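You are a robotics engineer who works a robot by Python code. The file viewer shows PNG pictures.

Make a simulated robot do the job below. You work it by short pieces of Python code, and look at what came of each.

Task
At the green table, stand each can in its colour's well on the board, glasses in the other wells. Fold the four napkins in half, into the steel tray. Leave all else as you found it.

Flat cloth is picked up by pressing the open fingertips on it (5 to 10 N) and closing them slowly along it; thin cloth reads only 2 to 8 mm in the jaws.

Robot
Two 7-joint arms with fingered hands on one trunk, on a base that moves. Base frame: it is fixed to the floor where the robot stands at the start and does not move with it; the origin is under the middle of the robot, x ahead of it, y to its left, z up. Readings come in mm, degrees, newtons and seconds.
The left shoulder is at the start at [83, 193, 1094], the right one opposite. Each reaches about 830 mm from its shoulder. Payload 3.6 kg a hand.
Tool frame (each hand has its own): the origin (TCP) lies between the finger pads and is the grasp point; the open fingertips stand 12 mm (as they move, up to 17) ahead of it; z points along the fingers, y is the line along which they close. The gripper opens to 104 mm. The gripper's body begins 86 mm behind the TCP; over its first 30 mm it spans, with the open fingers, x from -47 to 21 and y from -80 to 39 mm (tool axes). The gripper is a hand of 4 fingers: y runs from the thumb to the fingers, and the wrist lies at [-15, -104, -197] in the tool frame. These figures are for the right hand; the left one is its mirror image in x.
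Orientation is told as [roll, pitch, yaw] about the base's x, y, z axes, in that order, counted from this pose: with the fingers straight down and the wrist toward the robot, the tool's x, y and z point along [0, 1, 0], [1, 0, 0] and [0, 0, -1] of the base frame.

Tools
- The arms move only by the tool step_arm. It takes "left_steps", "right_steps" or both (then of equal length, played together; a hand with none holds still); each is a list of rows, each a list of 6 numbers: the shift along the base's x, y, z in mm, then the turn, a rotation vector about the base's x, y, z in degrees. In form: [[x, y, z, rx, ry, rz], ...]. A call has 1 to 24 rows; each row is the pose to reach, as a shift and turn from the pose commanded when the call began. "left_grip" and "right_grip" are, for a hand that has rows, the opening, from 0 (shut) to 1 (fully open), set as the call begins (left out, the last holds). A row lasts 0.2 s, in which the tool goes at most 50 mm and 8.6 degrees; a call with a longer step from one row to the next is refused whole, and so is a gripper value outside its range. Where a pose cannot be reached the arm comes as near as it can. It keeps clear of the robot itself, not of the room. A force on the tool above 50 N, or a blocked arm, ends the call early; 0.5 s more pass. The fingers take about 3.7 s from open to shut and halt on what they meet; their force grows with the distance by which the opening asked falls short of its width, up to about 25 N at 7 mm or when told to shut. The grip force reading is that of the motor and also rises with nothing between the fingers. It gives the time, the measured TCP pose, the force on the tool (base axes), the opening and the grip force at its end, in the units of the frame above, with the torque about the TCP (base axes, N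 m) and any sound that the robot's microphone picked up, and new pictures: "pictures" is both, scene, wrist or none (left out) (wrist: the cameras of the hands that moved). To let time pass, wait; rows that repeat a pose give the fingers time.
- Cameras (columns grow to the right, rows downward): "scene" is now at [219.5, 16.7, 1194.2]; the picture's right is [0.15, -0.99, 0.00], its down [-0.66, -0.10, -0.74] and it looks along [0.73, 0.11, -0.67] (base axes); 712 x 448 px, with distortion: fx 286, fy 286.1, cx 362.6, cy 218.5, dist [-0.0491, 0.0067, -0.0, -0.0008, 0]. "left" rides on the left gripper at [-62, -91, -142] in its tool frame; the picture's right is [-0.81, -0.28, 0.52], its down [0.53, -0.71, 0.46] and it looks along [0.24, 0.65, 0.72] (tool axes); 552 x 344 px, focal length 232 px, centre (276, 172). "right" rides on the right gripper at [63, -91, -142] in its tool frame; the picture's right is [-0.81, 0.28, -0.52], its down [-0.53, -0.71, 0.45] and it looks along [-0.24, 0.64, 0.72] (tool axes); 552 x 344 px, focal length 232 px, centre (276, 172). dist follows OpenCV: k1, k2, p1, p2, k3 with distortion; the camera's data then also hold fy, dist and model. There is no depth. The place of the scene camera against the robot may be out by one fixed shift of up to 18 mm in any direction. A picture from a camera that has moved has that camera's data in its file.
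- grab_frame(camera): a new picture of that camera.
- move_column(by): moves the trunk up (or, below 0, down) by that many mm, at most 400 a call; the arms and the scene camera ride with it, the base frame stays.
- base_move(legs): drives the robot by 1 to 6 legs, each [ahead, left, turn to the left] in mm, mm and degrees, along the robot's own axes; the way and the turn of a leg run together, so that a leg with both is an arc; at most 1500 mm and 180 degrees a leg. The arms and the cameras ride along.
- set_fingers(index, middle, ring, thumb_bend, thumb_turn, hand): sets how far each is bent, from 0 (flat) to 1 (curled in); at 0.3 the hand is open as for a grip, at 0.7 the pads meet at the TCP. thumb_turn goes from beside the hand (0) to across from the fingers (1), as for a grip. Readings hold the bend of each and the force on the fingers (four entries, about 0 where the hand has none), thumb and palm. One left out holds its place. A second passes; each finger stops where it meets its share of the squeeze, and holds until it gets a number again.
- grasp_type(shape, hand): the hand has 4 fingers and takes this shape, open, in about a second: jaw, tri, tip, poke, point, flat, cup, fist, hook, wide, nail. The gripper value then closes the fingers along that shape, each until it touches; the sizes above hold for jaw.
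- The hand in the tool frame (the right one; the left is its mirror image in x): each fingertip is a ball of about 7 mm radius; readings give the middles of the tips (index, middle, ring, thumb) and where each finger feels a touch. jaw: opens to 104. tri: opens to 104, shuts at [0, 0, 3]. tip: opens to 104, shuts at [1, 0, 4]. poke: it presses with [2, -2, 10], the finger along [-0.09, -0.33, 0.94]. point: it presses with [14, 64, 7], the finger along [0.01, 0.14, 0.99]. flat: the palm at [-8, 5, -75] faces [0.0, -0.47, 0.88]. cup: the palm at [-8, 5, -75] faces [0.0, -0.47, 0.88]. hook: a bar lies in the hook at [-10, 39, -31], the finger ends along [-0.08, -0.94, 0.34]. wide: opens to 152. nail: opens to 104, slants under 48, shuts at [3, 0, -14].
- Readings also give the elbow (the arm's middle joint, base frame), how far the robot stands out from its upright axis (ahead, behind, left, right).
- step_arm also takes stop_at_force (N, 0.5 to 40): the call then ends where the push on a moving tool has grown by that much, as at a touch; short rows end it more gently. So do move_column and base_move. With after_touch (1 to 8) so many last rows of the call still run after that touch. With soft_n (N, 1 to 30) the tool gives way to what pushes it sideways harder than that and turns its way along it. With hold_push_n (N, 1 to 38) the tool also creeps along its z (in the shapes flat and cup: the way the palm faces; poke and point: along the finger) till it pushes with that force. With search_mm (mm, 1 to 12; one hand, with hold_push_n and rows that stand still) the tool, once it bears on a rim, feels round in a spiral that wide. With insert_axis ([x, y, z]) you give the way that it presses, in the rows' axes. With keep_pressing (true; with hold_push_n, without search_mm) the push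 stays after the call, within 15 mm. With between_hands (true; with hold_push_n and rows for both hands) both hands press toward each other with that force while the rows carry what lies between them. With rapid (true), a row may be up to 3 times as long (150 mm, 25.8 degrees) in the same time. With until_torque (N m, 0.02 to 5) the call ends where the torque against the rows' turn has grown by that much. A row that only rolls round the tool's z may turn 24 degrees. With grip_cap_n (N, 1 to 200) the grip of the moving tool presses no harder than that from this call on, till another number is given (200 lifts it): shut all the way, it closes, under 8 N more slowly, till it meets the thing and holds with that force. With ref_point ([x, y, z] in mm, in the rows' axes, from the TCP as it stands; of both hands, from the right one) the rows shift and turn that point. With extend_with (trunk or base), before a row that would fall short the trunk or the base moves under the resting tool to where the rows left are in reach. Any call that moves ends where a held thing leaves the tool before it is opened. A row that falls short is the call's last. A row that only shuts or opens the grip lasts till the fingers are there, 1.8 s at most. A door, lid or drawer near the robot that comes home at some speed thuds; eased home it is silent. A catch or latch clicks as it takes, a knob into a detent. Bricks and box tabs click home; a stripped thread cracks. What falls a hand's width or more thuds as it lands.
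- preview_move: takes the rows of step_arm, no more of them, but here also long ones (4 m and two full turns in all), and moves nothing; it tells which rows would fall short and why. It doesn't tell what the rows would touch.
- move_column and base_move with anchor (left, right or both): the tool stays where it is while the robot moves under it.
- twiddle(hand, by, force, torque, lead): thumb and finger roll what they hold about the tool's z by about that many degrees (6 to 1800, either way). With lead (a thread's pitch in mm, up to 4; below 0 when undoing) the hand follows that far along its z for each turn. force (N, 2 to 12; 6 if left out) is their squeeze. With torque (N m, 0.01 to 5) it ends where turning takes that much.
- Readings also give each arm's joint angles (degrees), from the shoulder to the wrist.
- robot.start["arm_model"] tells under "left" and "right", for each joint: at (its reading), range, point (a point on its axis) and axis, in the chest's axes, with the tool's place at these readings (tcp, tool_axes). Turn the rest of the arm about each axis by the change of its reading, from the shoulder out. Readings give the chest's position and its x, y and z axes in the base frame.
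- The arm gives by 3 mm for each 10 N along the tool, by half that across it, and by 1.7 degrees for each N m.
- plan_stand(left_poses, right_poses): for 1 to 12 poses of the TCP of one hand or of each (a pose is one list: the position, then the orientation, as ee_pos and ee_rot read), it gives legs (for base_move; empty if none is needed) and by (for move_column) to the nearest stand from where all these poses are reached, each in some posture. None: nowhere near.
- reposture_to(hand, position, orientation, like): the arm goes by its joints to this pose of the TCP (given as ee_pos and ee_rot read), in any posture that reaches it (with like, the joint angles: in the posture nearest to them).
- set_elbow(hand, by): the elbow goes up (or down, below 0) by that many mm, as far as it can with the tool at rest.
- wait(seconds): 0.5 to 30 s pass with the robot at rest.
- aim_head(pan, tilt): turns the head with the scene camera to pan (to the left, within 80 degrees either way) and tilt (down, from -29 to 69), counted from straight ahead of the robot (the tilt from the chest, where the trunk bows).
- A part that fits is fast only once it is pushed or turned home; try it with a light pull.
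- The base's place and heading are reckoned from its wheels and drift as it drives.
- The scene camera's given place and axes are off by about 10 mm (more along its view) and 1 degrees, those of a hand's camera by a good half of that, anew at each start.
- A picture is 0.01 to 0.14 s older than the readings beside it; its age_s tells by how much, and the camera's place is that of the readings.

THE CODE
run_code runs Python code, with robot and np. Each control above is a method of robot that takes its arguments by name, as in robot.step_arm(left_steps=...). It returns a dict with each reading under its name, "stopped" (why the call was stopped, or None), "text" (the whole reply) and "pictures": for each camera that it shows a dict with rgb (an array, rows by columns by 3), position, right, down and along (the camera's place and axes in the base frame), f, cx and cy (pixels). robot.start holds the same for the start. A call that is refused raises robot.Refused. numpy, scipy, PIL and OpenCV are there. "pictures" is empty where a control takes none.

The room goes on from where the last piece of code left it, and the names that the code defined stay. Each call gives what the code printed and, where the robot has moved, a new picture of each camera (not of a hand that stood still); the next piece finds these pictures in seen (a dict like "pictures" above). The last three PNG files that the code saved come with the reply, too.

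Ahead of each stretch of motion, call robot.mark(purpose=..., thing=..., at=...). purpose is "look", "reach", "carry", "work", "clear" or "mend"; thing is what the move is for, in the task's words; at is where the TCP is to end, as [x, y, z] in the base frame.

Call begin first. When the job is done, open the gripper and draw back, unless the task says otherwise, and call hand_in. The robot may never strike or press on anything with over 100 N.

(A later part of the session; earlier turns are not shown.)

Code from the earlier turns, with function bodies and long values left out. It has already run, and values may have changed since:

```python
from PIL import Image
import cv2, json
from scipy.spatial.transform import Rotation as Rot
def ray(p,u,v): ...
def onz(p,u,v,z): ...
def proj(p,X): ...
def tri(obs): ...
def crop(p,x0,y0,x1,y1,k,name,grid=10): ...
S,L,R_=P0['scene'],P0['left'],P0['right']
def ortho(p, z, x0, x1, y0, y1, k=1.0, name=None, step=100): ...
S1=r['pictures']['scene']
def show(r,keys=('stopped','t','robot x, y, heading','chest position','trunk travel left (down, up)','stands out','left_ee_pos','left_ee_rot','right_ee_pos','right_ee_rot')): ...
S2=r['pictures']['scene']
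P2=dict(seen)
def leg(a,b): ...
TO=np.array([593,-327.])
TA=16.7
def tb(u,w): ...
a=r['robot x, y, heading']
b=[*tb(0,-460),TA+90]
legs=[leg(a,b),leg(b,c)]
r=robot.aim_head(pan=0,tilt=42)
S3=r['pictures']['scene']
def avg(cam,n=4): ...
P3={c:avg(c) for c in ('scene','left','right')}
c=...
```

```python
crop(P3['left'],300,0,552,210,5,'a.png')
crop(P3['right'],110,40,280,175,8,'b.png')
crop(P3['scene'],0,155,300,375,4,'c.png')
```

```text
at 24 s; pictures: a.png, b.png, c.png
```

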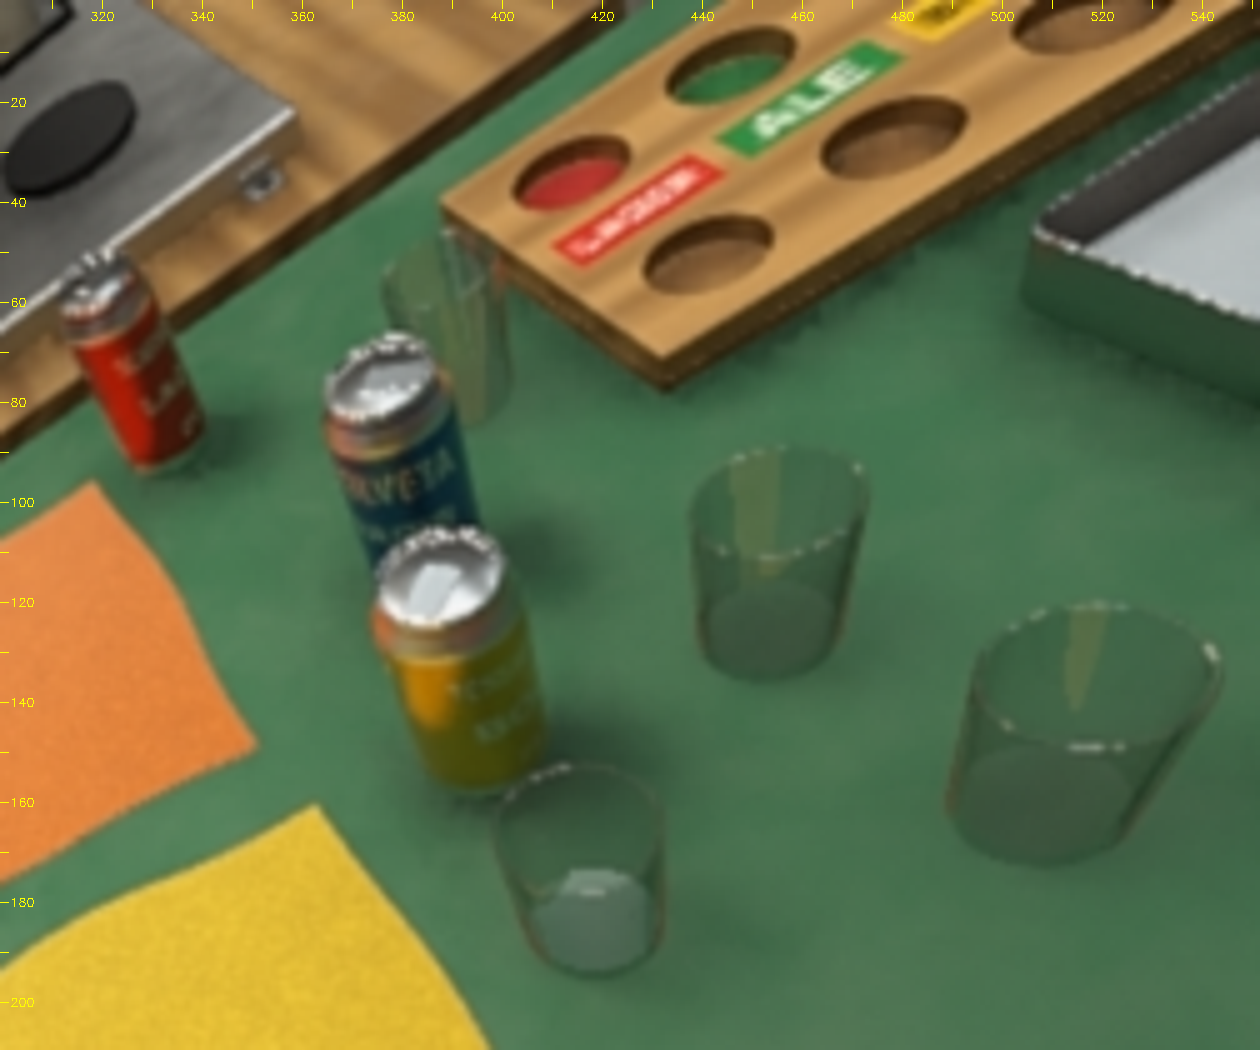

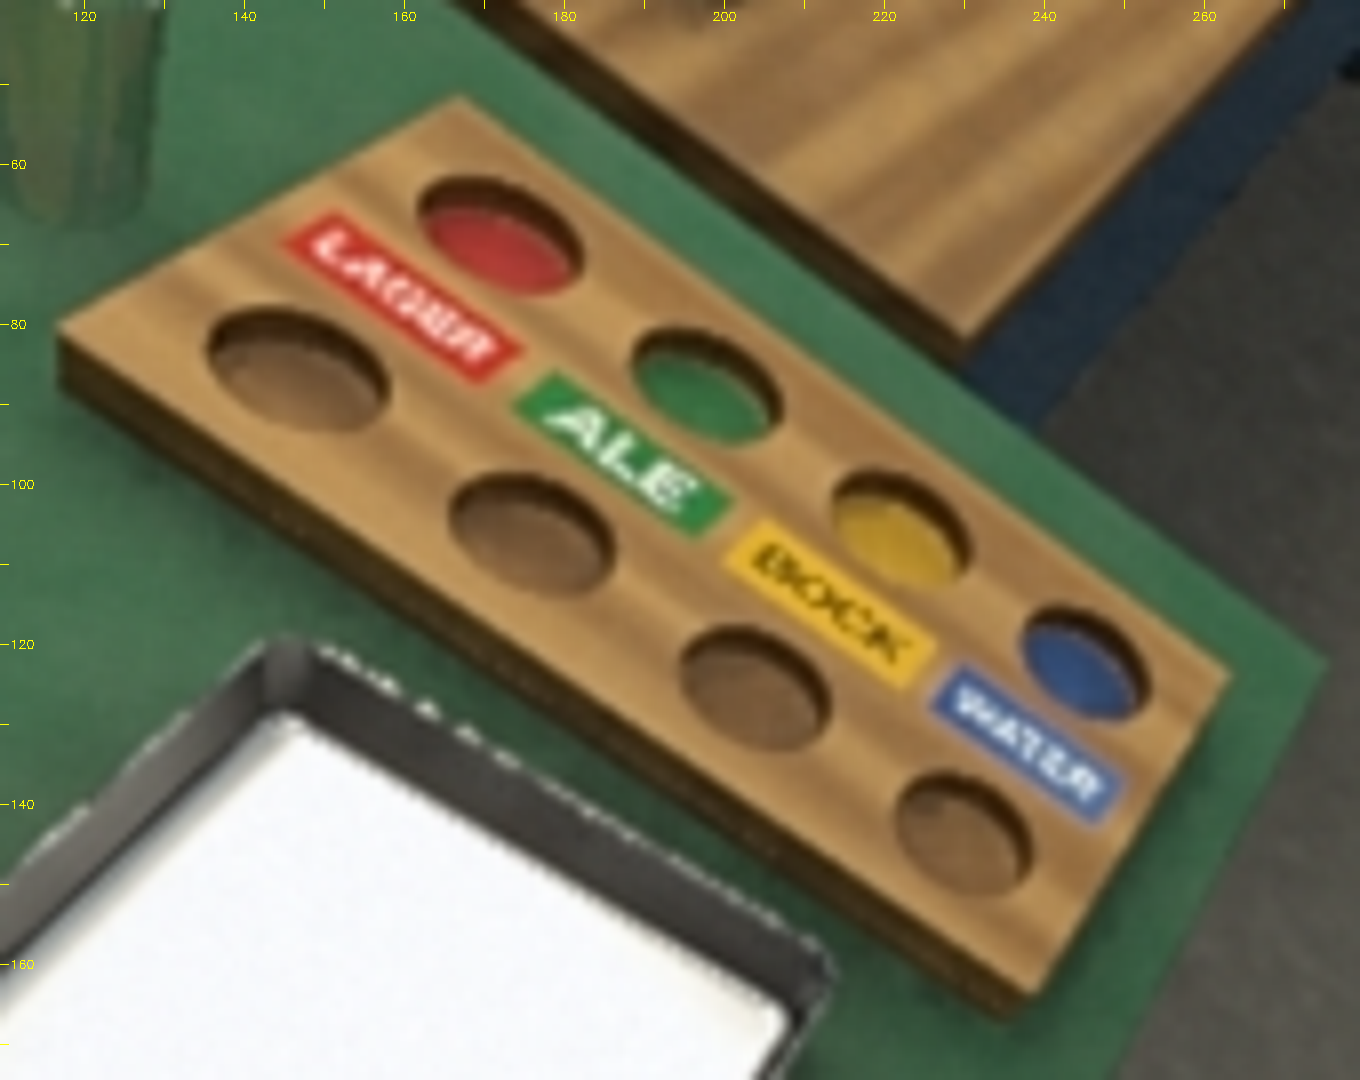

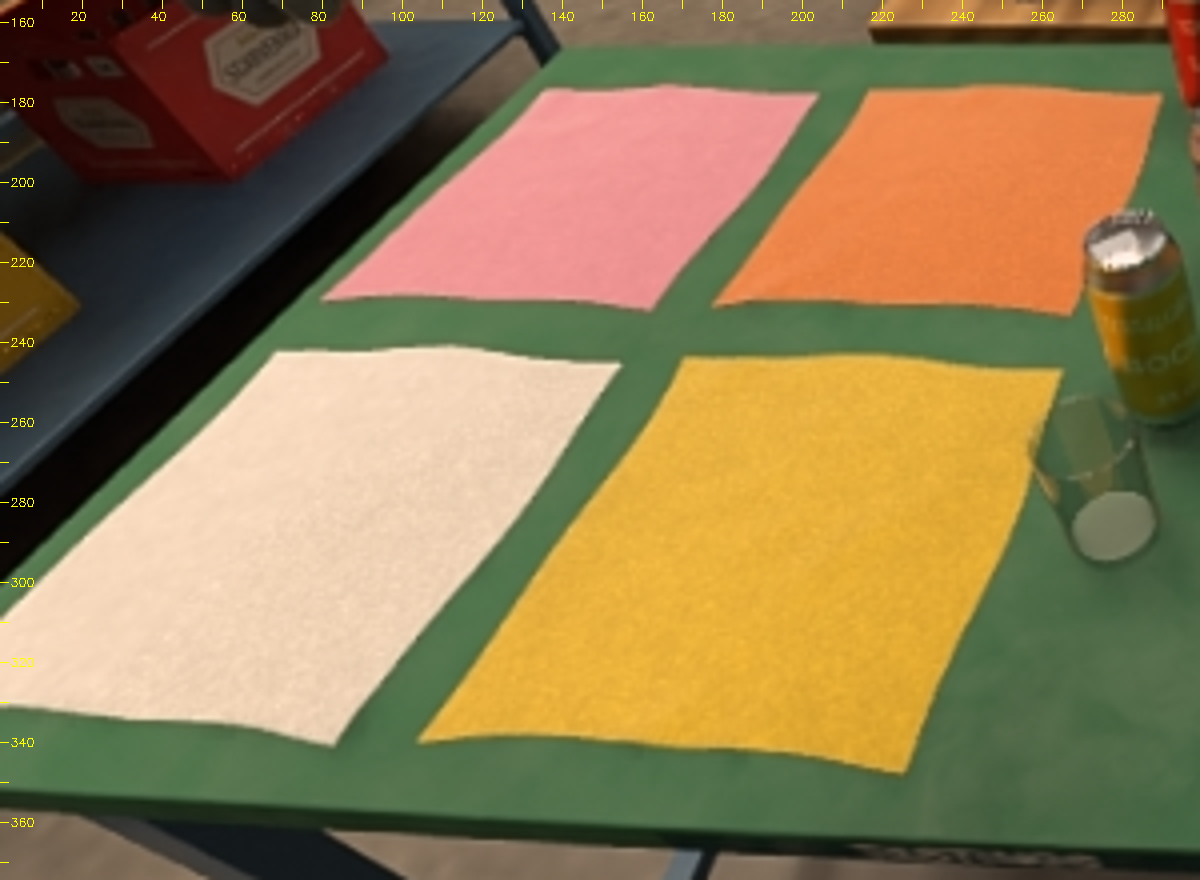

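```python
R0=np.array([[0,1,0],[1,0,0],[0,0,-1.]]).T
def Rt(rpy): return Rot.from_euler('xyz',rpy,degrees=True).as_matrix()@R0
def rpy(Rm): return Rot.from_matrix(Rm@R0.T).as_euler('xyz',degrees=True)
r3=r
def tips(r,h): return np.array(r[h+'_ee_pos'])+np.array(r[h+'_fingertips'])@Rt(r[h+'_ee_rot']).T
def overlay(p,pts,x0,y0,x1,y1,k,name,col=(255,0,0),rad=None):
    crop(p,x0,y0,x1,y1,k,name);a=np.array(Image.open(name))
    for i,(u,v) in enumerate(pts):
        c=(int((u-x0+.5)*k),int((v-y0+.5)*k));cv2.circle(a,c,2,col,-1)
        if rad is not None: cv2.circle(a,c,int(rad[i]*k),col,1)
    Image.fromarray(a).save(name)
for h,nm in (('right','a.png'),('left','b.png')):
    T=tips(r3,h);uv=proj(P3[h],T);print(uv);d=np.linalg.norm(T-P3[h]['position'],axis=1)
    overlay(P3[h],uv,210,110,350,330,5,nm,rad=7*232/d)
print(proj(P3['scene'],tips(r3,'left')),proj(P3['scene'],tips(r3,'right')))
T=np.vstack([tips(r3,'left'),tips(r3,'right')])
overlay(P3['scene'],proj(P3['scene'],T),0,60,712,190,2,'c.png')
```

```text
[[288.7 161.3]
 [302.8 171.2]
 [318.9 179.1]
 [251.6 299.3]]
[[263.1 160.9]
 [249.1 171.7]
 [232.7 177.3]
 [300.2 299.4]]
[[ 87.3 160.5]
 [ 75.1 161.7]
 [ 62.  158.2]
 [ -6.4 225.2]] [[639.6 140.4]
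 [650.9 141.3]
 [665.3 139. ]
 [732.  197.8]]
at 24 s; pictures: a.png, b.png, c.png
```

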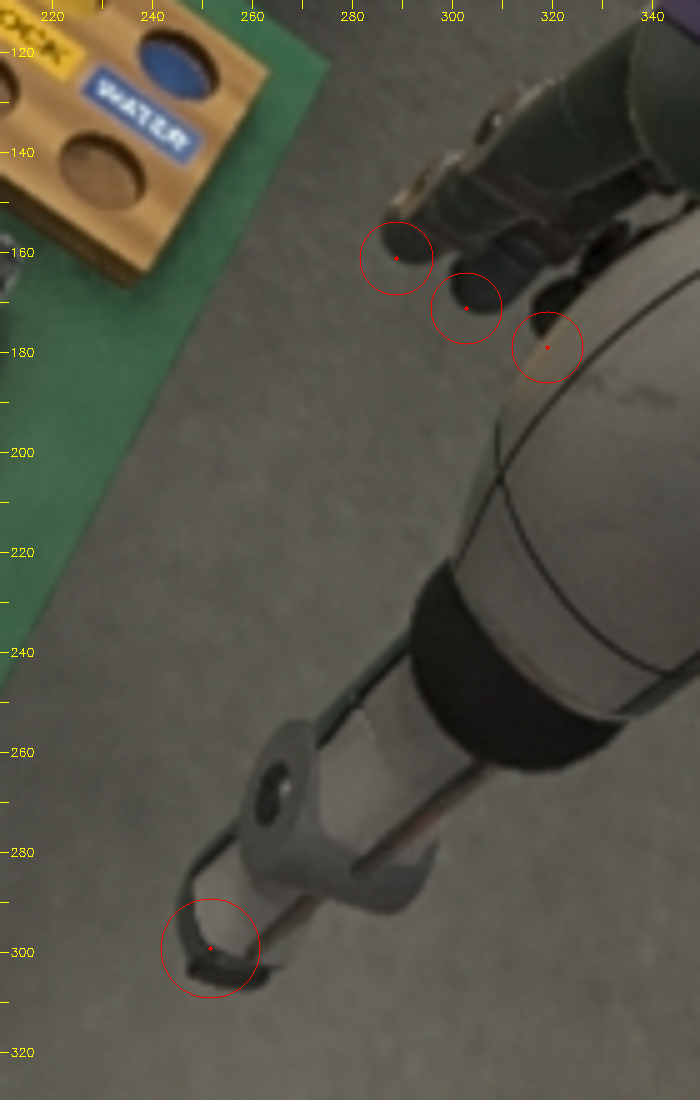

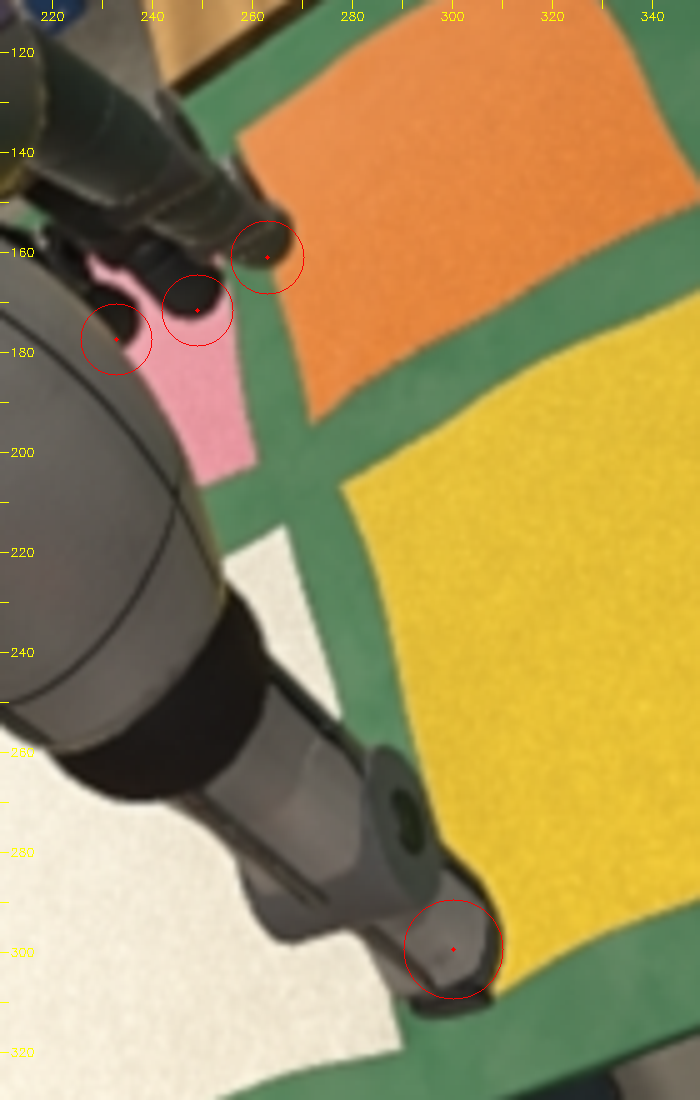

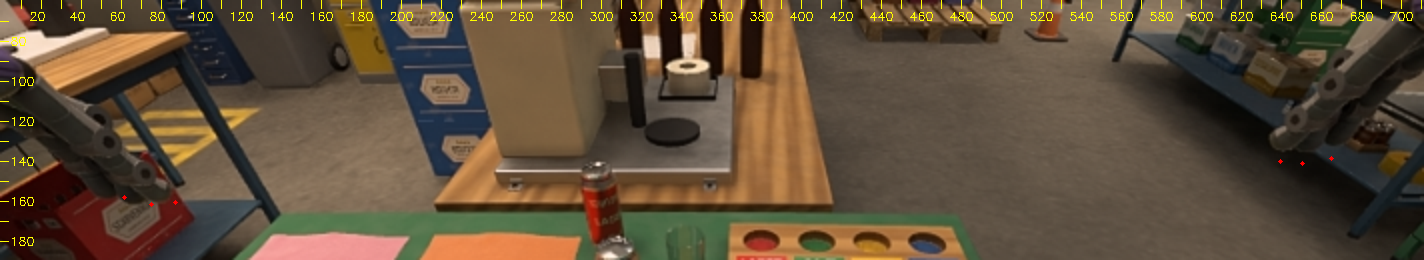

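```python
from scipy.optimize import least_squares
from scipy import ndimage as ndi
def c2p(x0,y0,k,d): return {n:(x0+X/k-.5,y0+Y/k-.5) for n,(X,Y) in d.items()}
views=[]
def addview(cam,st,p,obs): views.append(dict(cam=cam,st=st,p=p,obs=dict(obs)));return views[-1]
vS3=addview('scene',3,P3['scene'],c2p(350,160,8,dict(bBL=(120,93),bBR=(1010,107),bFR=(1157,436),bFL=(103,421),wR=(246,163),wG=(467,166),wY=(688,169),wB=(909,172),f1=(250,343),f2=(492,347),f3=(737,351),f4=(979,355),tBR=(1030,60))))
vR3=addview('right',3,P3['right'],c2p(110,40,8,dict(bBL=(460,94),bBR=(1232,677),bFR=(1033,995),bFL=(57,328),wR=(500,236),wG=(706,387),wY=(902,529),wB=(1087,662),f1=(298,369),f2=(532,535),f3=(755,689),f4=(964,833),tBR=(1328,660))))
vL3=addview('left',3,P3['left'],c2p(300,0,5,dict(bBL=(440,201),bFL=(663,357),wR=(572,173),wG=(731,66),f1=(708,254),f2=(894,138))))
vS0=addview('scene',0,S,{});vL0=addview('left',0,L,{});vR0=addview('right',0,R_,{});vS1=addview('scene',0,S1,{})
vS2=addview('scene',2,P2['scene'],{});vL2=addview('left',2,P2['left'],{});vR2=addview('right',2,P2['right'],{})
# rough napkin corners from scene 3
nap=c2p(0,155,4,dict(nP_BL=(543,88),nP_BR=(821,93),nP_FR=(653,312),nP_FL=(319,299),nO_BL=(867,89),nO_BR=(1163,94),nO_FR=(1074,316),nO_FL=(711,305),nW_BL=(273,351),nW_BR=(623,364),nW_FR=(334,747),nY_BL=(683,356),nY_BR=(1064,369),nY_FR=(907,775),nY_FL=(416,742)))
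NP={n:onz(P3['scene'],u,v,860) for n,(u,v) in nap.items()}
NP['nW_FL']=onz(P2['scene'],291,293,860)
def notgreen(im):
    f=im.astype(float);return (f[...,0]-0.62*f[...,1])
def refine_corner(p,X,Xa,Xb,search=9):
    # X corner, Xa/Xb neighbouring corners (3D rough)
    uv=proj(p,X)[0];H,W=p['rgb'].shape[:2]
    if (X-p['position'])@p['along']<50 or not(4<uv[0]<W-4 and 4<uv[1]<H-4): return None
    da=proj(p,X+(Xa-X)*.1)[0]-uv;db=proj(p,X+(Xb-X)*.1)[0]-uv
    d=-(da/np.linalg.norm(da)+db/np.linalg.norm(db));d/=np.linalg.norm(d)
    k=6;g=cv2.resize(notgreen(p['rgb']),None,fx=k,fy=k,interpolation=cv2.INTER_CUBIC)
    cen=proj(p,X+(Xa-X)*.22+(Xb-X)*.22)[0]
    if not(0<cen[0]<W-1 and 0<cen[1]<H-1): return None
    ci=(int((cen[1]+.5)*k),int((cen[0]+.5)*k));val=np.median(g[max(ci[0]-9,0):ci[0]+9,max(ci[1]-9,0):ci[1]+9])
    if val<50: return None
    lab,_=ndi.label(g>(val-3)*.45);m=lab==lab[ci]
    ys,xs=np.nonzero(m);q=np.stack([(xs+.5)/k-.5,(ys+.5)/k-.5],1);q=q[np.linalg.norm(q-uv,axis=1)<search*2.5]
    if len(q)==0: return None
    sc=q@d;b=q[sc>sc.max()-.3].mean(0)+d*.5
    if np.linalg.norm(b-uv)>search*2 or not(2<b[0]<W-3 and 2<b[1]<H-3): return None
    return tuple(b)
nb=dict(BL=('BR','FL'),BR=('BL','FR'),FR=('BR','FL'),FL=('BL','FR'))
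tiles=[]
for v in views:
    for n,X in NP.items():
        a,b=[NP[n[:3]+q] for q in nb[n[3:]]]
        c=refine_corner(v['p'],X,a,b)
        if c: v['obs'][n]=c
    im=v['p']['rgb'].copy()
    for n,(u,w) in v['obs'].items(): cv2.circle(im,(int(round(u)),int(round(w))),3,(0,0,255),1)
    t=np.zeros((400,620,3),np.uint8);t[:min(400,im.shape[0]),:min(620,im.shape[1])]=im[:400,:620];tiles.append(t);print(v['cam'],v['st'],len(v['obs']))
tiles+= [np.zeros_like(tiles[0])]*2
Image.fromarray(np.vstack([np.hstack(tiles[i:i+3]) for i in range(0,12,3)])).save('a.png')
```

```text
scene 3 28
right 3 13
left 3 16
scene 0 9
left 0 1
right 0 4
scene 0 4
scene 2 13
left 2 8
right 2 12
at 24 s; pictures: a.png
```

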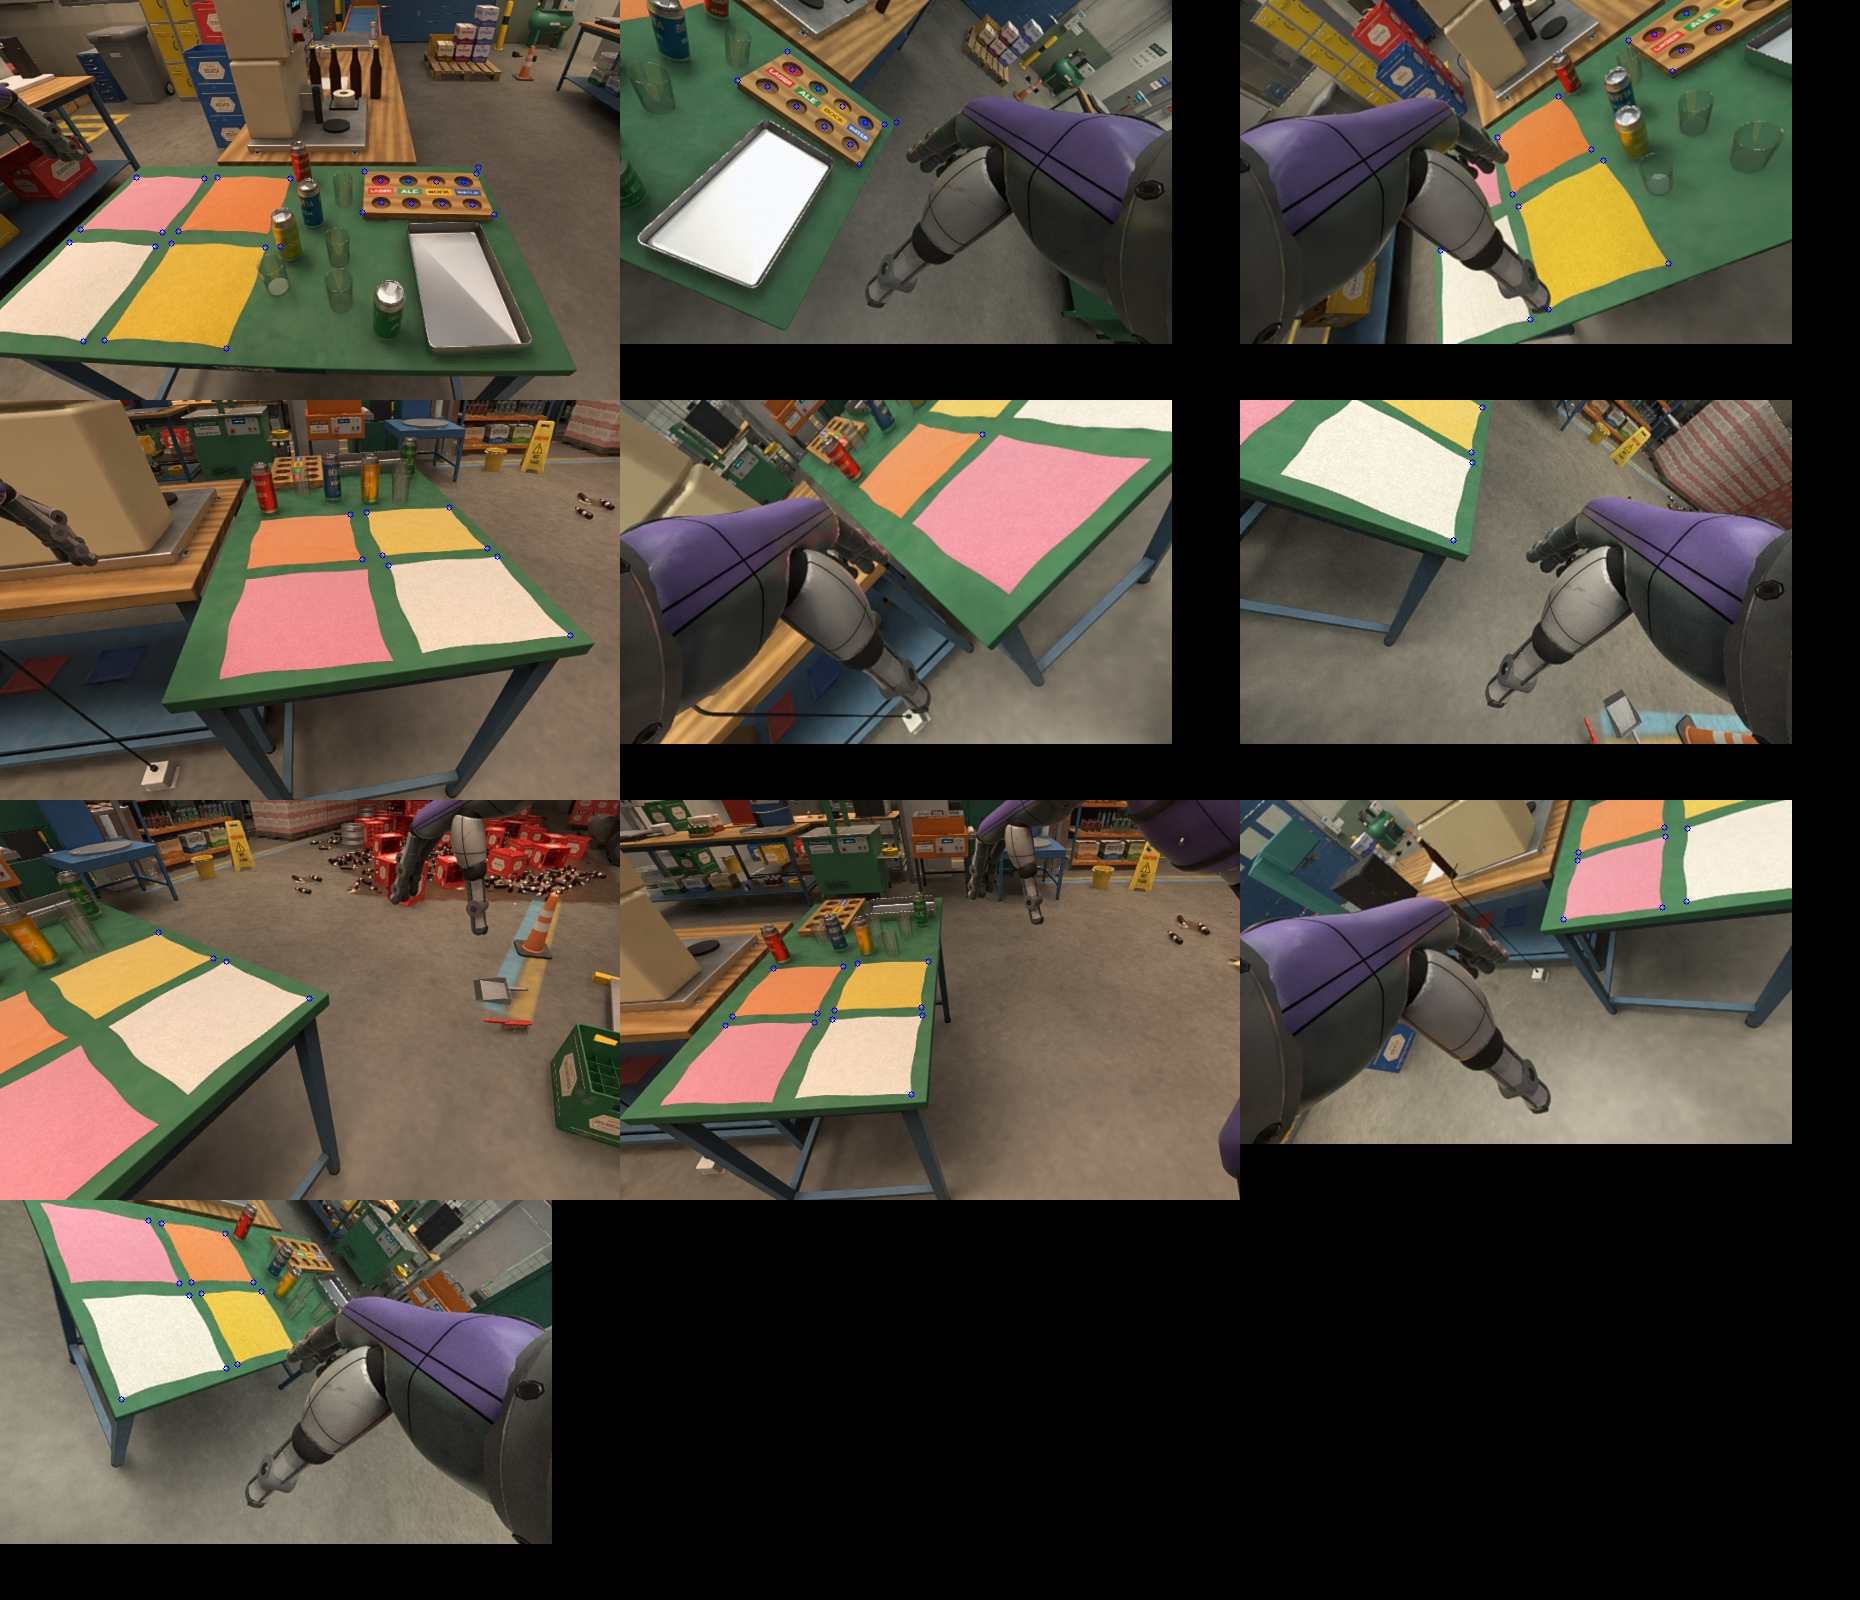

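```python
vS3['obs']['nO_FR']=nap['nO_FR'];vL3['obs'].pop('nY_FL');vL3['obs'].pop('nW_BL',None)
def Rz(d): return Rot.from_euler('z',d,degrees=True).as_matrix()
# stand: work frame W = Rz(th)@(odom - o) + t ; o fixed pivot (robot place at that stand)
B3=np.array([1511.7,-435.6,0]);H3=105.7
stands={}
def addstand(k,o,like=None):
    o=np.array([o[0],o[1],0.])
    if like is None: stands[k]=dict(o=o,x=np.array([*(Rz(-H3)@(o-B3))[:2],-H3]))
    else: stands[k]=dict(o=o,x=np.array([*o2w(o,like)[:2],stands[like]['x'][2]]))
    stands[k]['x0']=stands[k]['x'].copy()
def o2w(X,k): s_=stands[k];return (np.array(X,float)-s_['o'])@Rz(s_['x'][2]).T+[s_['x'][0],s_['x'][1],0]
def w2o(X,k): s_=stands[k];return (np.array(X,float)-[s_['x'][0],s_['x'][1],0])@Rz(s_['x'][2])+s_['o']
addstand(3,B3);addstand(0,[-1,1.3]);addstand(2,[166.5,-565.9])
cal={c:np.zeros(6) for c in ('scene','left','right')}
def corr(p,cam,k=None):
    A=np.stack([p['right'],p['down'],p['along']],1);c=cal[cam]
    U,_,Vt=np.linalg.svd(A);A=U@Vt
    pos=p['position']+A@c[:3];A=A@Rot.from_rotvec(c[3:],degrees=True).as_matrix()
    if k is not None: pos=o2w(pos,k);A=Rz(stands[k]['x'][2])@A
    q=dict(p);q.update(position=pos,right=A[:,0],down=A[:,1],along=A[:,2]);return q
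def fproj(p,X):
    X=np.atleast_2d(X)-p['position'];z=X@p['along'];a=X@p['right']/z;b=X@p['down']/z
    if 'dist' in p:
        k1,k2,p1,p2,k3=p['dist'];r2=a*a+b*b;f=1+k1*r2+k2*r2*r2
        a,b=a*f+2*p1*a*b+p2*(r2+2*a*a),b*f+p1*(r2+2*b*b)+2*p2*a*b
    return np.stack([a*p['f']+p['cx'],b*p.get('fy',p['f'])+p['cy']],1)
proj=lambda p,X: fproj(p,np.array(X,float))
LM={};ZZ=dict(table=860.,board=885.)
def zof(n): return 'table' if n[0] in 'nt' else 'board'
def lm3(n): return np.array([*LM[n],ZZ[zof(n)]+(1 if n[0]=='n' else 0)])
extra=[]
def BA(verbose=True,fixz=None):
    for v in views:
        for n,(a,b) in v['obs'].items():
            if n not in LM: LM[n]=onz(corr(v['p'],v['cam'],v['st']),a,b,ZZ[zof(n)])[:2]
    names=sorted(LM);sk=[k for k in stands if k!=3];cams=list(cal)
    x0=np.concatenate([*[cal[c] for c in cams],*[stands[k]['x'] for k in sk],[ZZ['table'],ZZ['board']],*[LM[n] for n in names]])
    def unpack(x):
        i=0
        for c in cams: cal[c]=x[i:i+6].copy();i+=6
        for k in sk: stands[k]['x']=x[i:i+3].copy();i+=3
        ZZ['table'],ZZ['board']=x[i:i+2];i+=2
        for n in names: LM[n]=x[i:i+2].copy();i+=2
    def vres(v):
        ns=list(v['obs']);
        if not ns: return np.zeros((0,2))
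        return proj(corr(v['p'],v['cam'],v['st']),[lm3(n) for n in ns])-np.array([v['obs'][n] for n in ns])
    def f(x):
        unpack(x);out=[]
        for v in views:
            e=vres(v)/v.get('sig',.5);n=np.linalg.norm(e,axis=1,keepdims=True)+1e-9
            out.append((e*np.sqrt(np.log1p((n/2.5)**2))*2.5/n).ravel())
        out+= [cal['scene']/[10,10,12,.8,.8,.8],cal['left']/[3.5,3.5,5,.5,.5,.5],cal['right']/[3.5,3.5,5,.5,.5,.5]]
        out+= [(stands[k]['x']-stands[k]['x0'])/[40,40,3] for k in sk]
        out+= [np.atleast_1d(g()) for g in extra]
        return np.concatenate(out)
    so=least_squares(f,x0,x_scale='jac');unpack(so.x)
    if verbose:
        sd=np.sqrt(np.diag(np.linalg.pinv(so.jac.T@so.jac)))
        for i,c in enumerate(cams): print(c,np.round(cal[c],2).tolist(),'sd',np.round(sd[6*i:6*i+6],2).tolist())
        for k in sk: print('stand',k,stands[k]['x']-stands[k]['x0'])
        print(ZZ,sd[18+3*len(sk):20+3*len(sk)])
        for v in views:
            e=np.linalg.norm(vres(v),axis=1)
            if len(e): print(v['cam'],v['st'],len(e),'rms %.2f'%np.sqrt((e**2).mean()),[(n,round(a,1)) for n,a in zip(v['obs'],e) if a>1.5])
BA(False)
for v in views:
    if v['st']==3: continue
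    q=corr(v['p'],v['cam'],v['st'])
    for n in NP:
        a,b=[lm3(n[:3]+t) for t in nb[n[3:]]]
        c=refine_corner(q,lm3(n),a,b,search=3)
        if c: v['obs'][n]=c
BA()
for n in sorted(LM): print(n,LM[n])
```

```text
scene [0.85, -8.18, 6.88, -1.09, 0.18, 0.93] sd [1.03, 2.41, 2.13, 0.07, 0.17, 0.16]
left [-1.48, 0.47, 4.94, 0.09, -0.34, 0.16] sd [2.07, 2.07, 2.55, 0.17, 0.18, 0.17]
right [-2.3, 0.03, -6.45, -0.57, -0.04, 0.53] sd [2.26, 2.17, 2.65, 0.18, 0.19, 0.18]
stand 0 [ 26.3 -75.   -3.8]
stand 2 [ 32.4 -33.   -2.2]
{'table': np.float64(856.9651741954663), 'board': np.float64(886.7651192639202)} [3.4 3.4]
scene 3 28 rms 0.65 []
right 3 13 rms 0.37 []
left 3 14 rms 0.50 []
scene 0 16 rms 0.46 []
left 0 7 rms 2.05 [('nO_FL', np.float64(1.9)), ('nP_BL', np.float64(4.1)), ('nP_FR', np.float64(2.3))]
right 0 4 rms 1.20 [('nW_FL', np.float64(2.0))]
scene 0 11 rms 0.31 []
scene 2 16 rms 0.45 []
left 2 9 rms 0.54 []
right 2 14 rms 0.44 []
bBL [912.8 -10. ]
bBR [ 894.9 -358.2]
bFL [718.8  -0.5]
bFR [ 702.2 -348.1]
f1 [757.3 -50.7]
f2 [ 752.5 -133.7]
f3 [ 749.3 -218. ]
f4 [ 745.7 -301. ]
nO_BL [939.6 477.3]
nO_BR [925.1 230.4]
nO_FL [689.2 495.1]
nO_FR [675.8 246.8]
nP_BL [952.6 766. ]
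nP_BR [937.8 518.6]
nP_FL [700.4 784.6]
nP_FR [686.5 535.6]
nW_BL [652.9 779.6]
nW_BR [638.1 530.9]
nW_FL [400.3 796.4]
nW_FR [386.4 546.8]
nY_BL [641.3 489.8]
nY_BR [626.5 242.3]
nY_FL [390.6 508. ]
nY_FR [375.9 258.6]
tBR [ 975.4 -398.3]
wB [ 852.9 -306.3]
wG [ 859.5 -139.4]
wR [863.5 -56.2]
wY [ 856.2 -223.2]
at 24 s; pictures: none, as the robot has not moved
```

```python
cS,cL,cR=[corr(P3[c],c,3) for c in ('scene','left','right')]
oS=c2p(245,130,5,dict(red=(268,75),blue=(315,270),yellow=(184,425),green=(726,812),g1=(488,238),g3=(464,529),g4=(470,749),g2=(131,673)))
oL=c2p(300,0,5,dict(red=(97,278),blue=(382,378),yellow=(441,577),g3=(780,503),g4=(1097,676),g2=(580,828),g1=(437,268)))
oR=c2p(0,0,4,dict(g3=(113,294),g1=(472,130)))
OB={}
for n in oS:
    o=[(c,*d[n]) for c,d in ((cS,oS),(cL,oL),(cR,oR)) if n in d]
    if len(o)>1: X,e=tri(o);OB[n]=X;print(n,X,e)
hc=np.mean([OB[n][2] for n in ('red','blue','yellow')]);OB['green']=onz(cS,*oS['green'],hc);print(OB['green'])
def circ(c,z,r,n=48):
    t=np.linspace(0,2*np.pi,n);return np.stack([c[0]+r*np.cos(t),c[1]+r*np.sin(t),np.full(n,z)],1)
def draw(p,polys,x0,y0,x1,y1,k,name,col=(255,0,255)):
    crop(p,x0,y0,x1,y1,k,name);a=np.array(Image.open(name))
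    for Pp in polys:
        Pp=np.array(Pp,float)
        if ((Pp-p['position'])@p['along']).min()<10: continue
        uv=(proj(p,Pp)-[x0-.5,y0-.5])*k
        cv2.polylines(a,[np.round(uv*8).astype(np.int32)],False,col,1,cv2.LINE_AA,3)
    Image.fromarray(a).save(name)
ZT=ZZ['table']
pol=[]
for n,X in OB.items():
    if n[0]=='g' and n!='green': pol+=[circ(X,X[2],27),circ(X,ZT,23)]
    else: pol+=[circ(X,hc,22),circ(X,hc-15,26.5),circ(X,ZT+7,26.5)]
for n in ('wR','wG','wY','wB','f1','f2','f3','f4'): pol.append(circ(LM[n],ZZ['board'],28.5 if n[0]=='w' else 27))
draw(cS,pol,245,130,500,350,5,'a.png');draw(cL,pol,300,0,552,210,5,'b.png');draw(cR,pol,0,0,280,220,5,'c.png')
```

```text
red [896.6 179.4 992.1] [0.9, 0.9]
blue [705.3 128.2 991. ] [2.5, 2.5]
yellow [597.7 169.5 990.9] [2.4, 2.4]
g1 [796.2  53.4 945.4] [2.3, 1.9, 0.6]
g3 [578.7  55.8 944.3] [3.6, 3.0, 0.8]
g4 [467.8  47.  941.8] [2.6, 2.6]
g2 [506.8 183.1 942. ] [1.7, 1.7]
[410.  -42.5 991.3]
at 24 s; pictures: a.png, b.png, c.png
```

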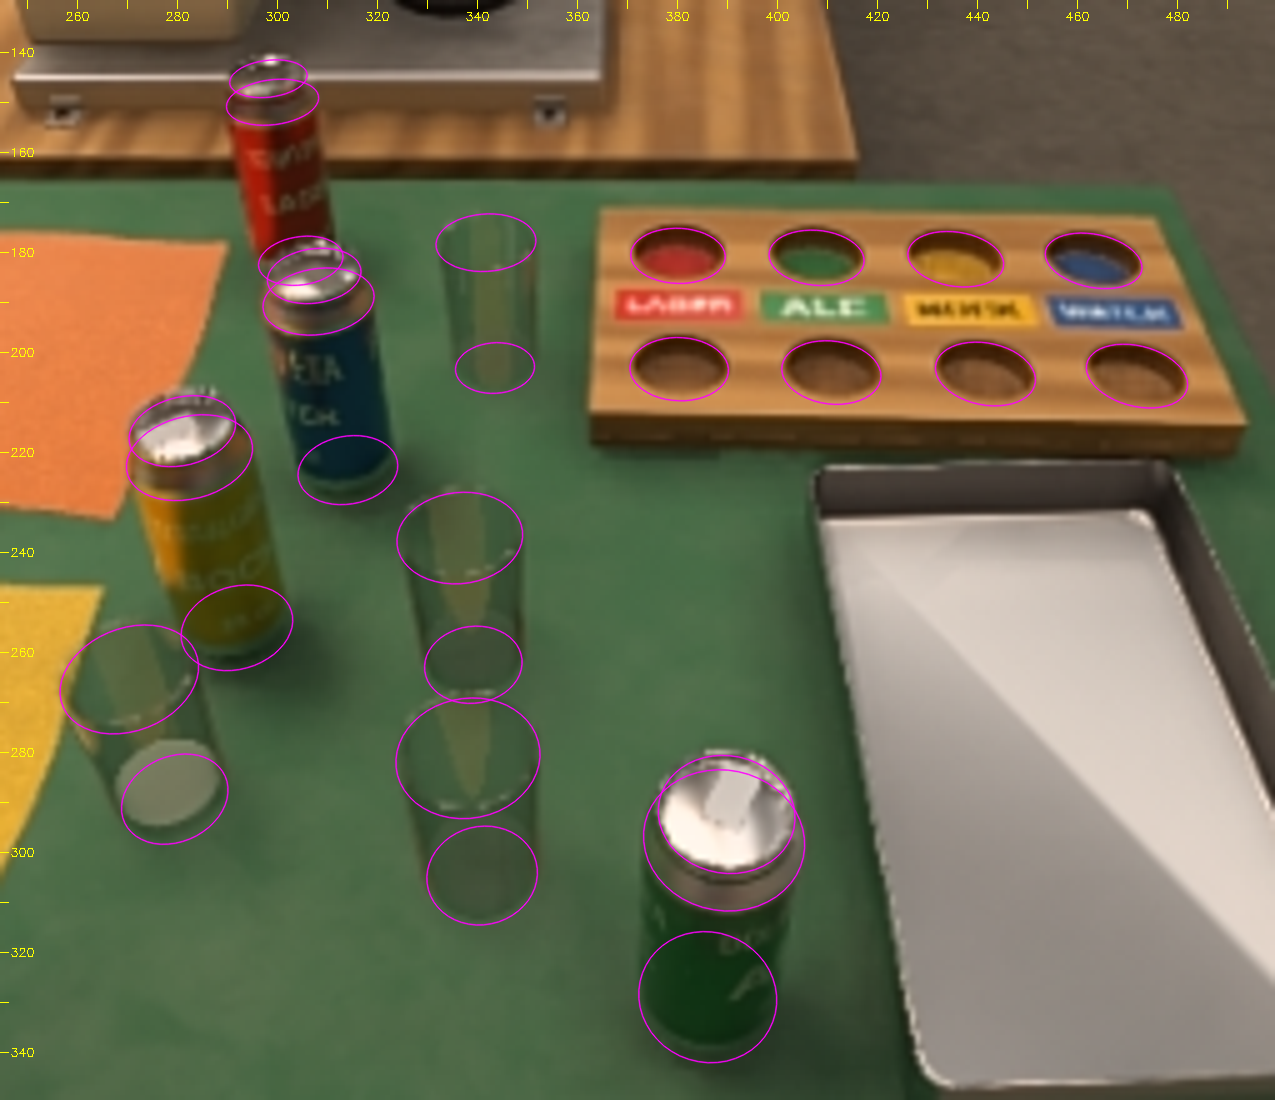

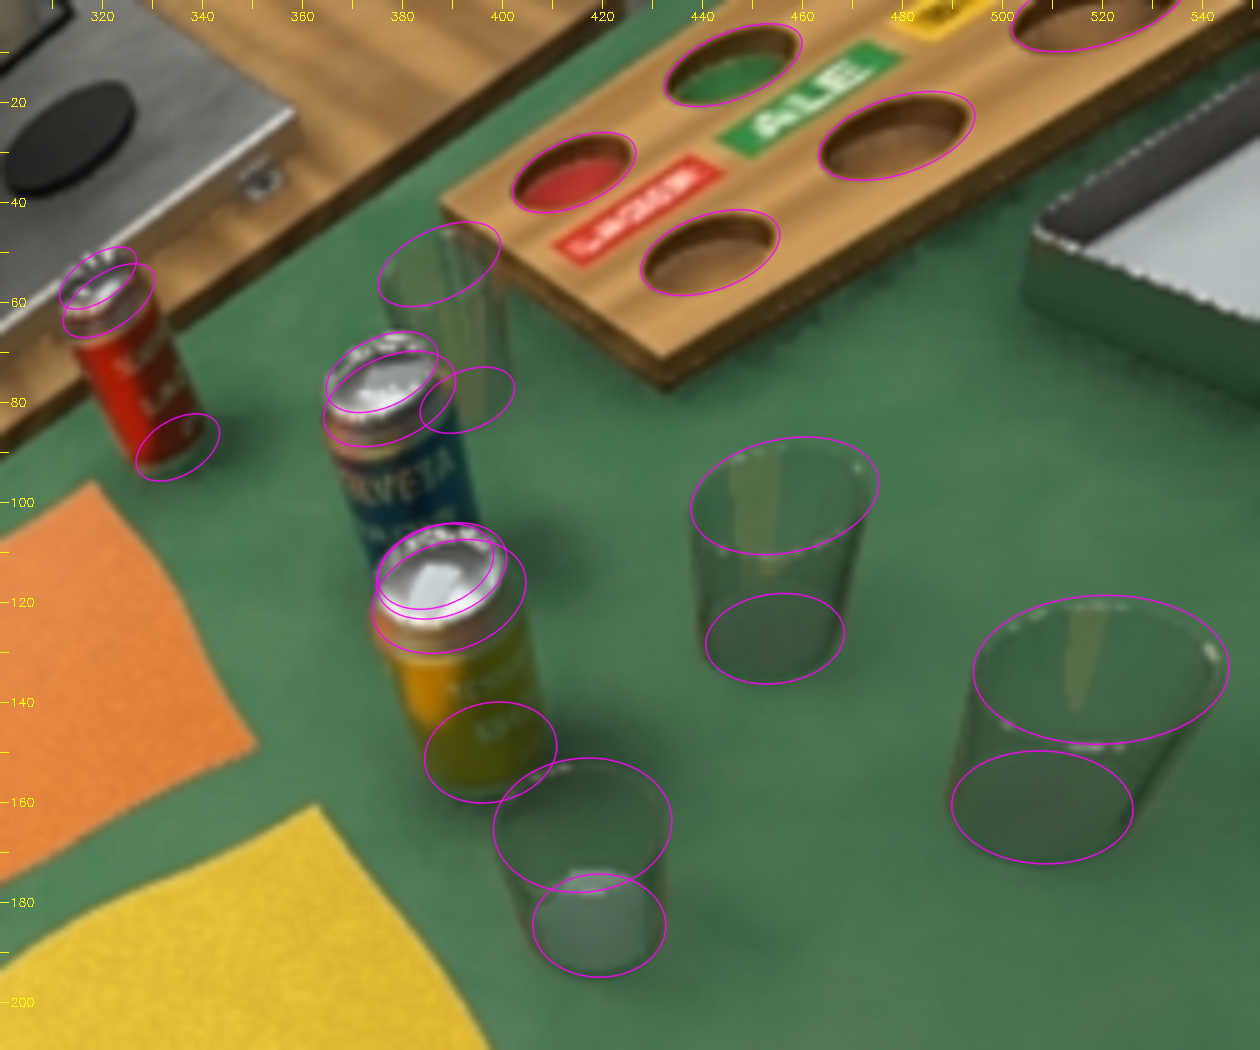

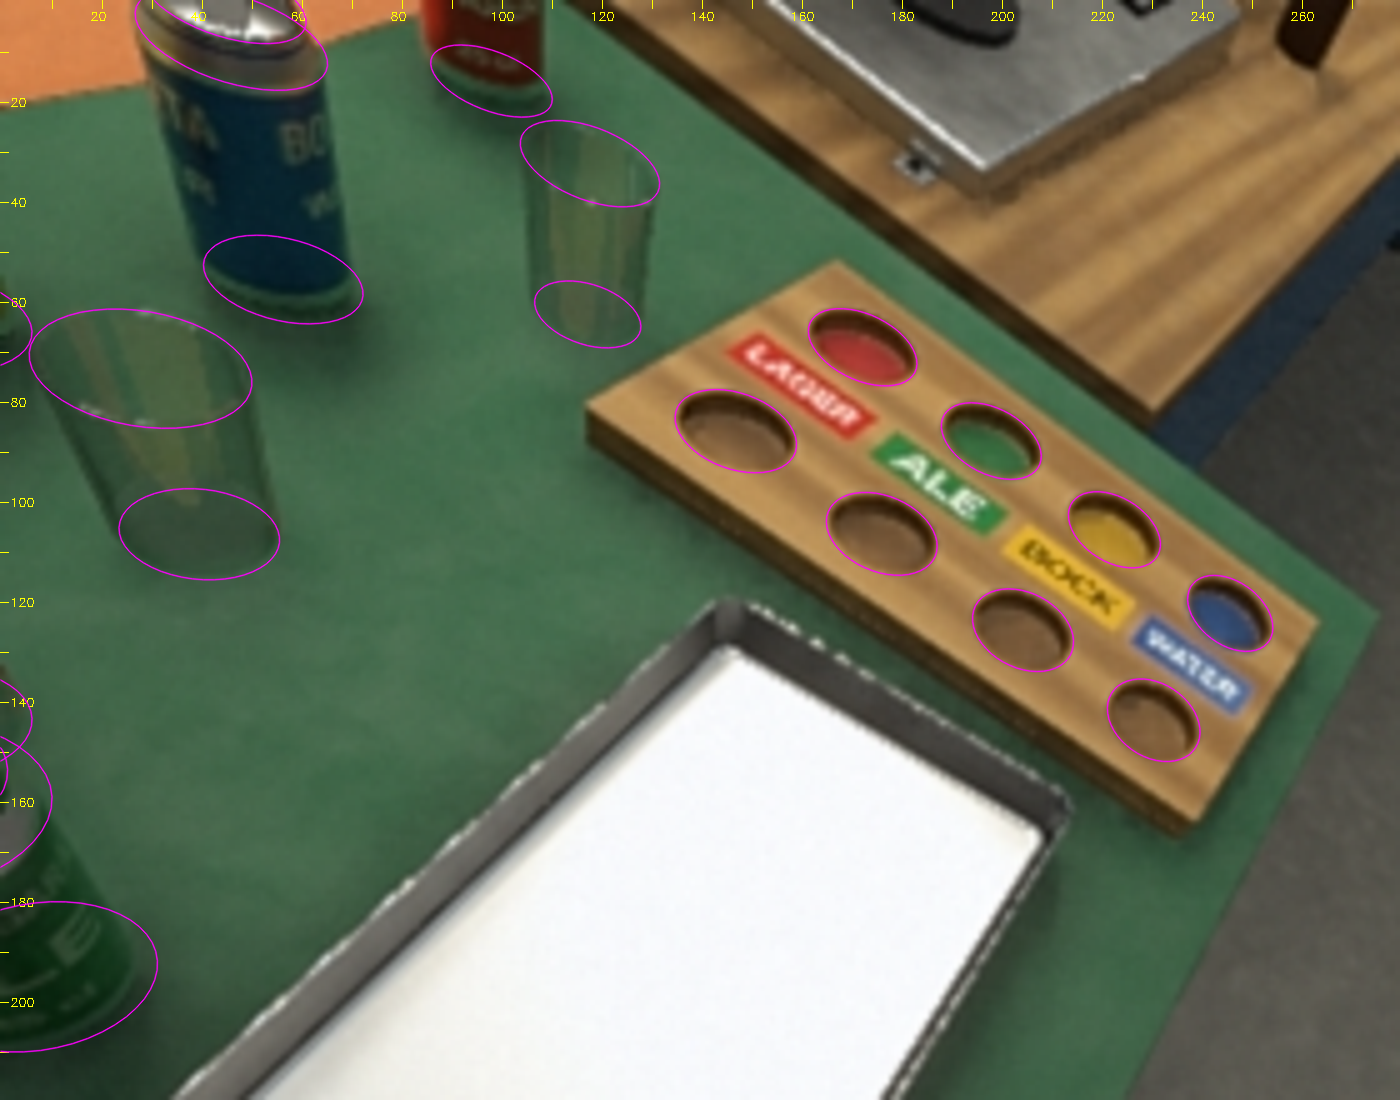

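```python
robot.mark(purpose='look',thing='room between trunk and green table',at=r3['right_ee_pos'])
r=robot.aim_head(pan=0,tilt=69);show(r,['head pan, tilt'])
S4=r['pictures']['scene'];c4=corr(S4,'scene',3);print(c4['position'],c4['along']*100)
def pose_o(X,yaw=0,st=3,roll=0,pitch=0):
    return [*map(float,w2o(X,st)),*map(float,rpy(Rz(-stands[st]['x'][2])@Rt([roll,pitch,yaw])))]
for L_,R__ in (([pose_o([897,180,975]),pose_o([863,-56,985]),pose_o([863,-56,1130])],[pose_o([853,-306,985]),pose_o([853,-306,1130]),pose_o([410,-42,975])]),):
    q=robot.plan_stand(left_poses=L_,right_poses=R__);print(q['text'])
```

```text
head pan, tilt : [0.0, 68.7]
[ 114.7    0.5 1344.5] [ 34.6  -0.3 -93.8]
legs: None
by: None
at 26 s; pictures: scene
```

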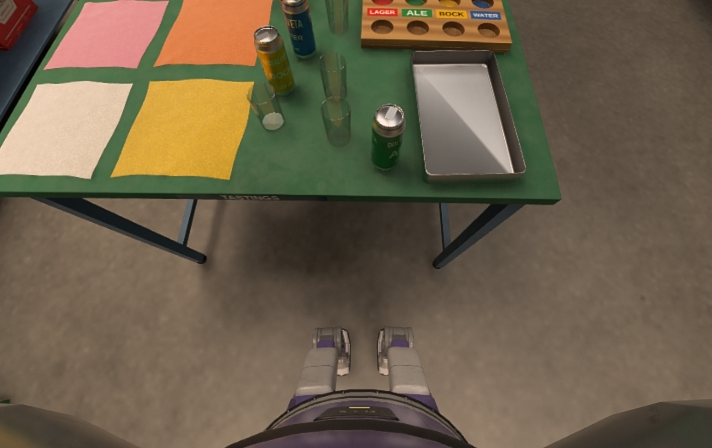

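```python
def auto_nap(v,names=None,search=3):
    q=corr(v['p'],v['cam'],v['st'])
    for n in (names or NP):
        a,b=[lm3(n[:3]+t) for t in nb[n[3:]]]
        c=refine_corner(q,lm3(n),a,b,search=search)
        if c: v['obs'][n]=c
S4=avg('scene');vS4=addview('scene',3,S4,{});auto_nap(vS4);vS4['obs'].pop('nO_FR',None)
for n in ('nP_BL','nP_FR','nO_FL'): vL0['obs'].pop(n,None)
BA()
c4=corr(S4,'scene',3)
for uv in ((20,192),(200,194),(360,196.5),(559,199.5)): print(onz(c4,*uv,ZZ['table']))
ortho(c4,ZZ['table']+38,300,800,-450,50,2,'a.png',step=50);
ortho(corr(P3['right'],'right',3),ZZ['table']+38,300,800,-450,50,2,'b.png',step=50);
last=r
def rows_to(hand,poses,st=3,ref=None):
    ref=ref or last;p0=np.array(ref[hand+'_ee_pos']);Rr=Rt(ref[hand+'_ee_rot']);out=[]
    for X,yaw in poses:
        Rn=Rz(-stands[st]['x'][2])@(Rt([0,0,yaw]) if np.isscalar(yaw) else Rt(yaw))
        out.append([*map(float,w2o(X,st)-p0),*map(float,Rot.from_matrix(Rn@Rr.T).as_rotvec(degrees=True))])
    return out
off=np.array([175,-30,0])
def pv(hand,poses,off=off):
    q=robot.preview_move(**{hand+'_steps':rows_to(hand,[(np.array(X)-off,y) for X,y in poses])});print(hand,q['text'][:900]);print()
pv('right',[([860,-139,1050],0),([860,-139,970],0),([856,-223,1050],0),([853,-306,970],0),([705,128,1030],30),([705,128,962],30),([598,170,962],40),([468,47,925],40)])
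pv('left',[([897,179,1030],0),([897,179,962],0),([863,-56,1010],-15),([863,-56,970],-15),([468,47,925],-40)])
```

```text
scene [-0.4, -2.78, 9.85, -0.95, -0.26, 0.55] sd [0.87, 1.17, 1.13, 0.07, 0.07, 0.06]
left [-3.62, 3.38, 7.22, -0.41, -0.32, -0.21] sd [1.78, 1.57, 1.48, 0.12, 0.14, 0.08]
right [-5.92, -1.97, -1.99, -0.29, -0.37, 0.12] sd [1.94, 1.75, 1.98, 0.13, 0.15, 0.12]
stand 0 [ 13.5 -70.8  -3.9]
stand 2 [ 19.7 -32.2  -2.3]
{'table': np.float64(853.4876179503362), 'board': np.float64(883.2217394820487)} [2.1 2.2]
scene 3 28 rms 0.55 []
right 3 13 rms 0.36 []
left 3 14 rms 0.38 []
scene 0 16 rms 0.37 []
left 0 4 rms 1.64 [('nP_BR', np.float64(2.5)), ('nO_BL', np.float64(1.7))]
right 0 4 rms 1.58 [('nW_FL', np.float64(2.6))]
scene 0 11 rms 0.36 []
scene 2 16 rms 0.46 []
left 2 9 rms 0.48 []
right 2 14 rms 0.45 []
scene 3 10 rms 0.36 []
[355.1 696.7 853.5]
[344.1 314.6 853.5]
[335.    8.8 853.5]
[ 325.9 -368.4  853.5]
right every row is in reach
right fingertips at the last pose, as now bent (base frame): [[1307.0, -147.0, 922.0], [1316.0, -132.0, 921.0], [1325.0, -118.0, 925.0], [1407.0, -208.0, 923.0]]

left left hand would fall short: row 1, 2, 3, 4, 5 (row 1: joint 1, 2 at its end (1 is at the shoulder); short by 60.0 mm and 0.0 degrees; another posture of the arm reaches the last pose; with extend_with the robot looks for a place from which the rows are in reach)
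left fingertips at the last pose, as now bent (base frame): [[1388.0, -124.0, 922.0], [1373.0, -116.0, 921.0], [1358.0, -108.0, 925.0], [1334.0, -228.0, 923.0]]
at 26 s; pictures: scene, a.png, b.png
```

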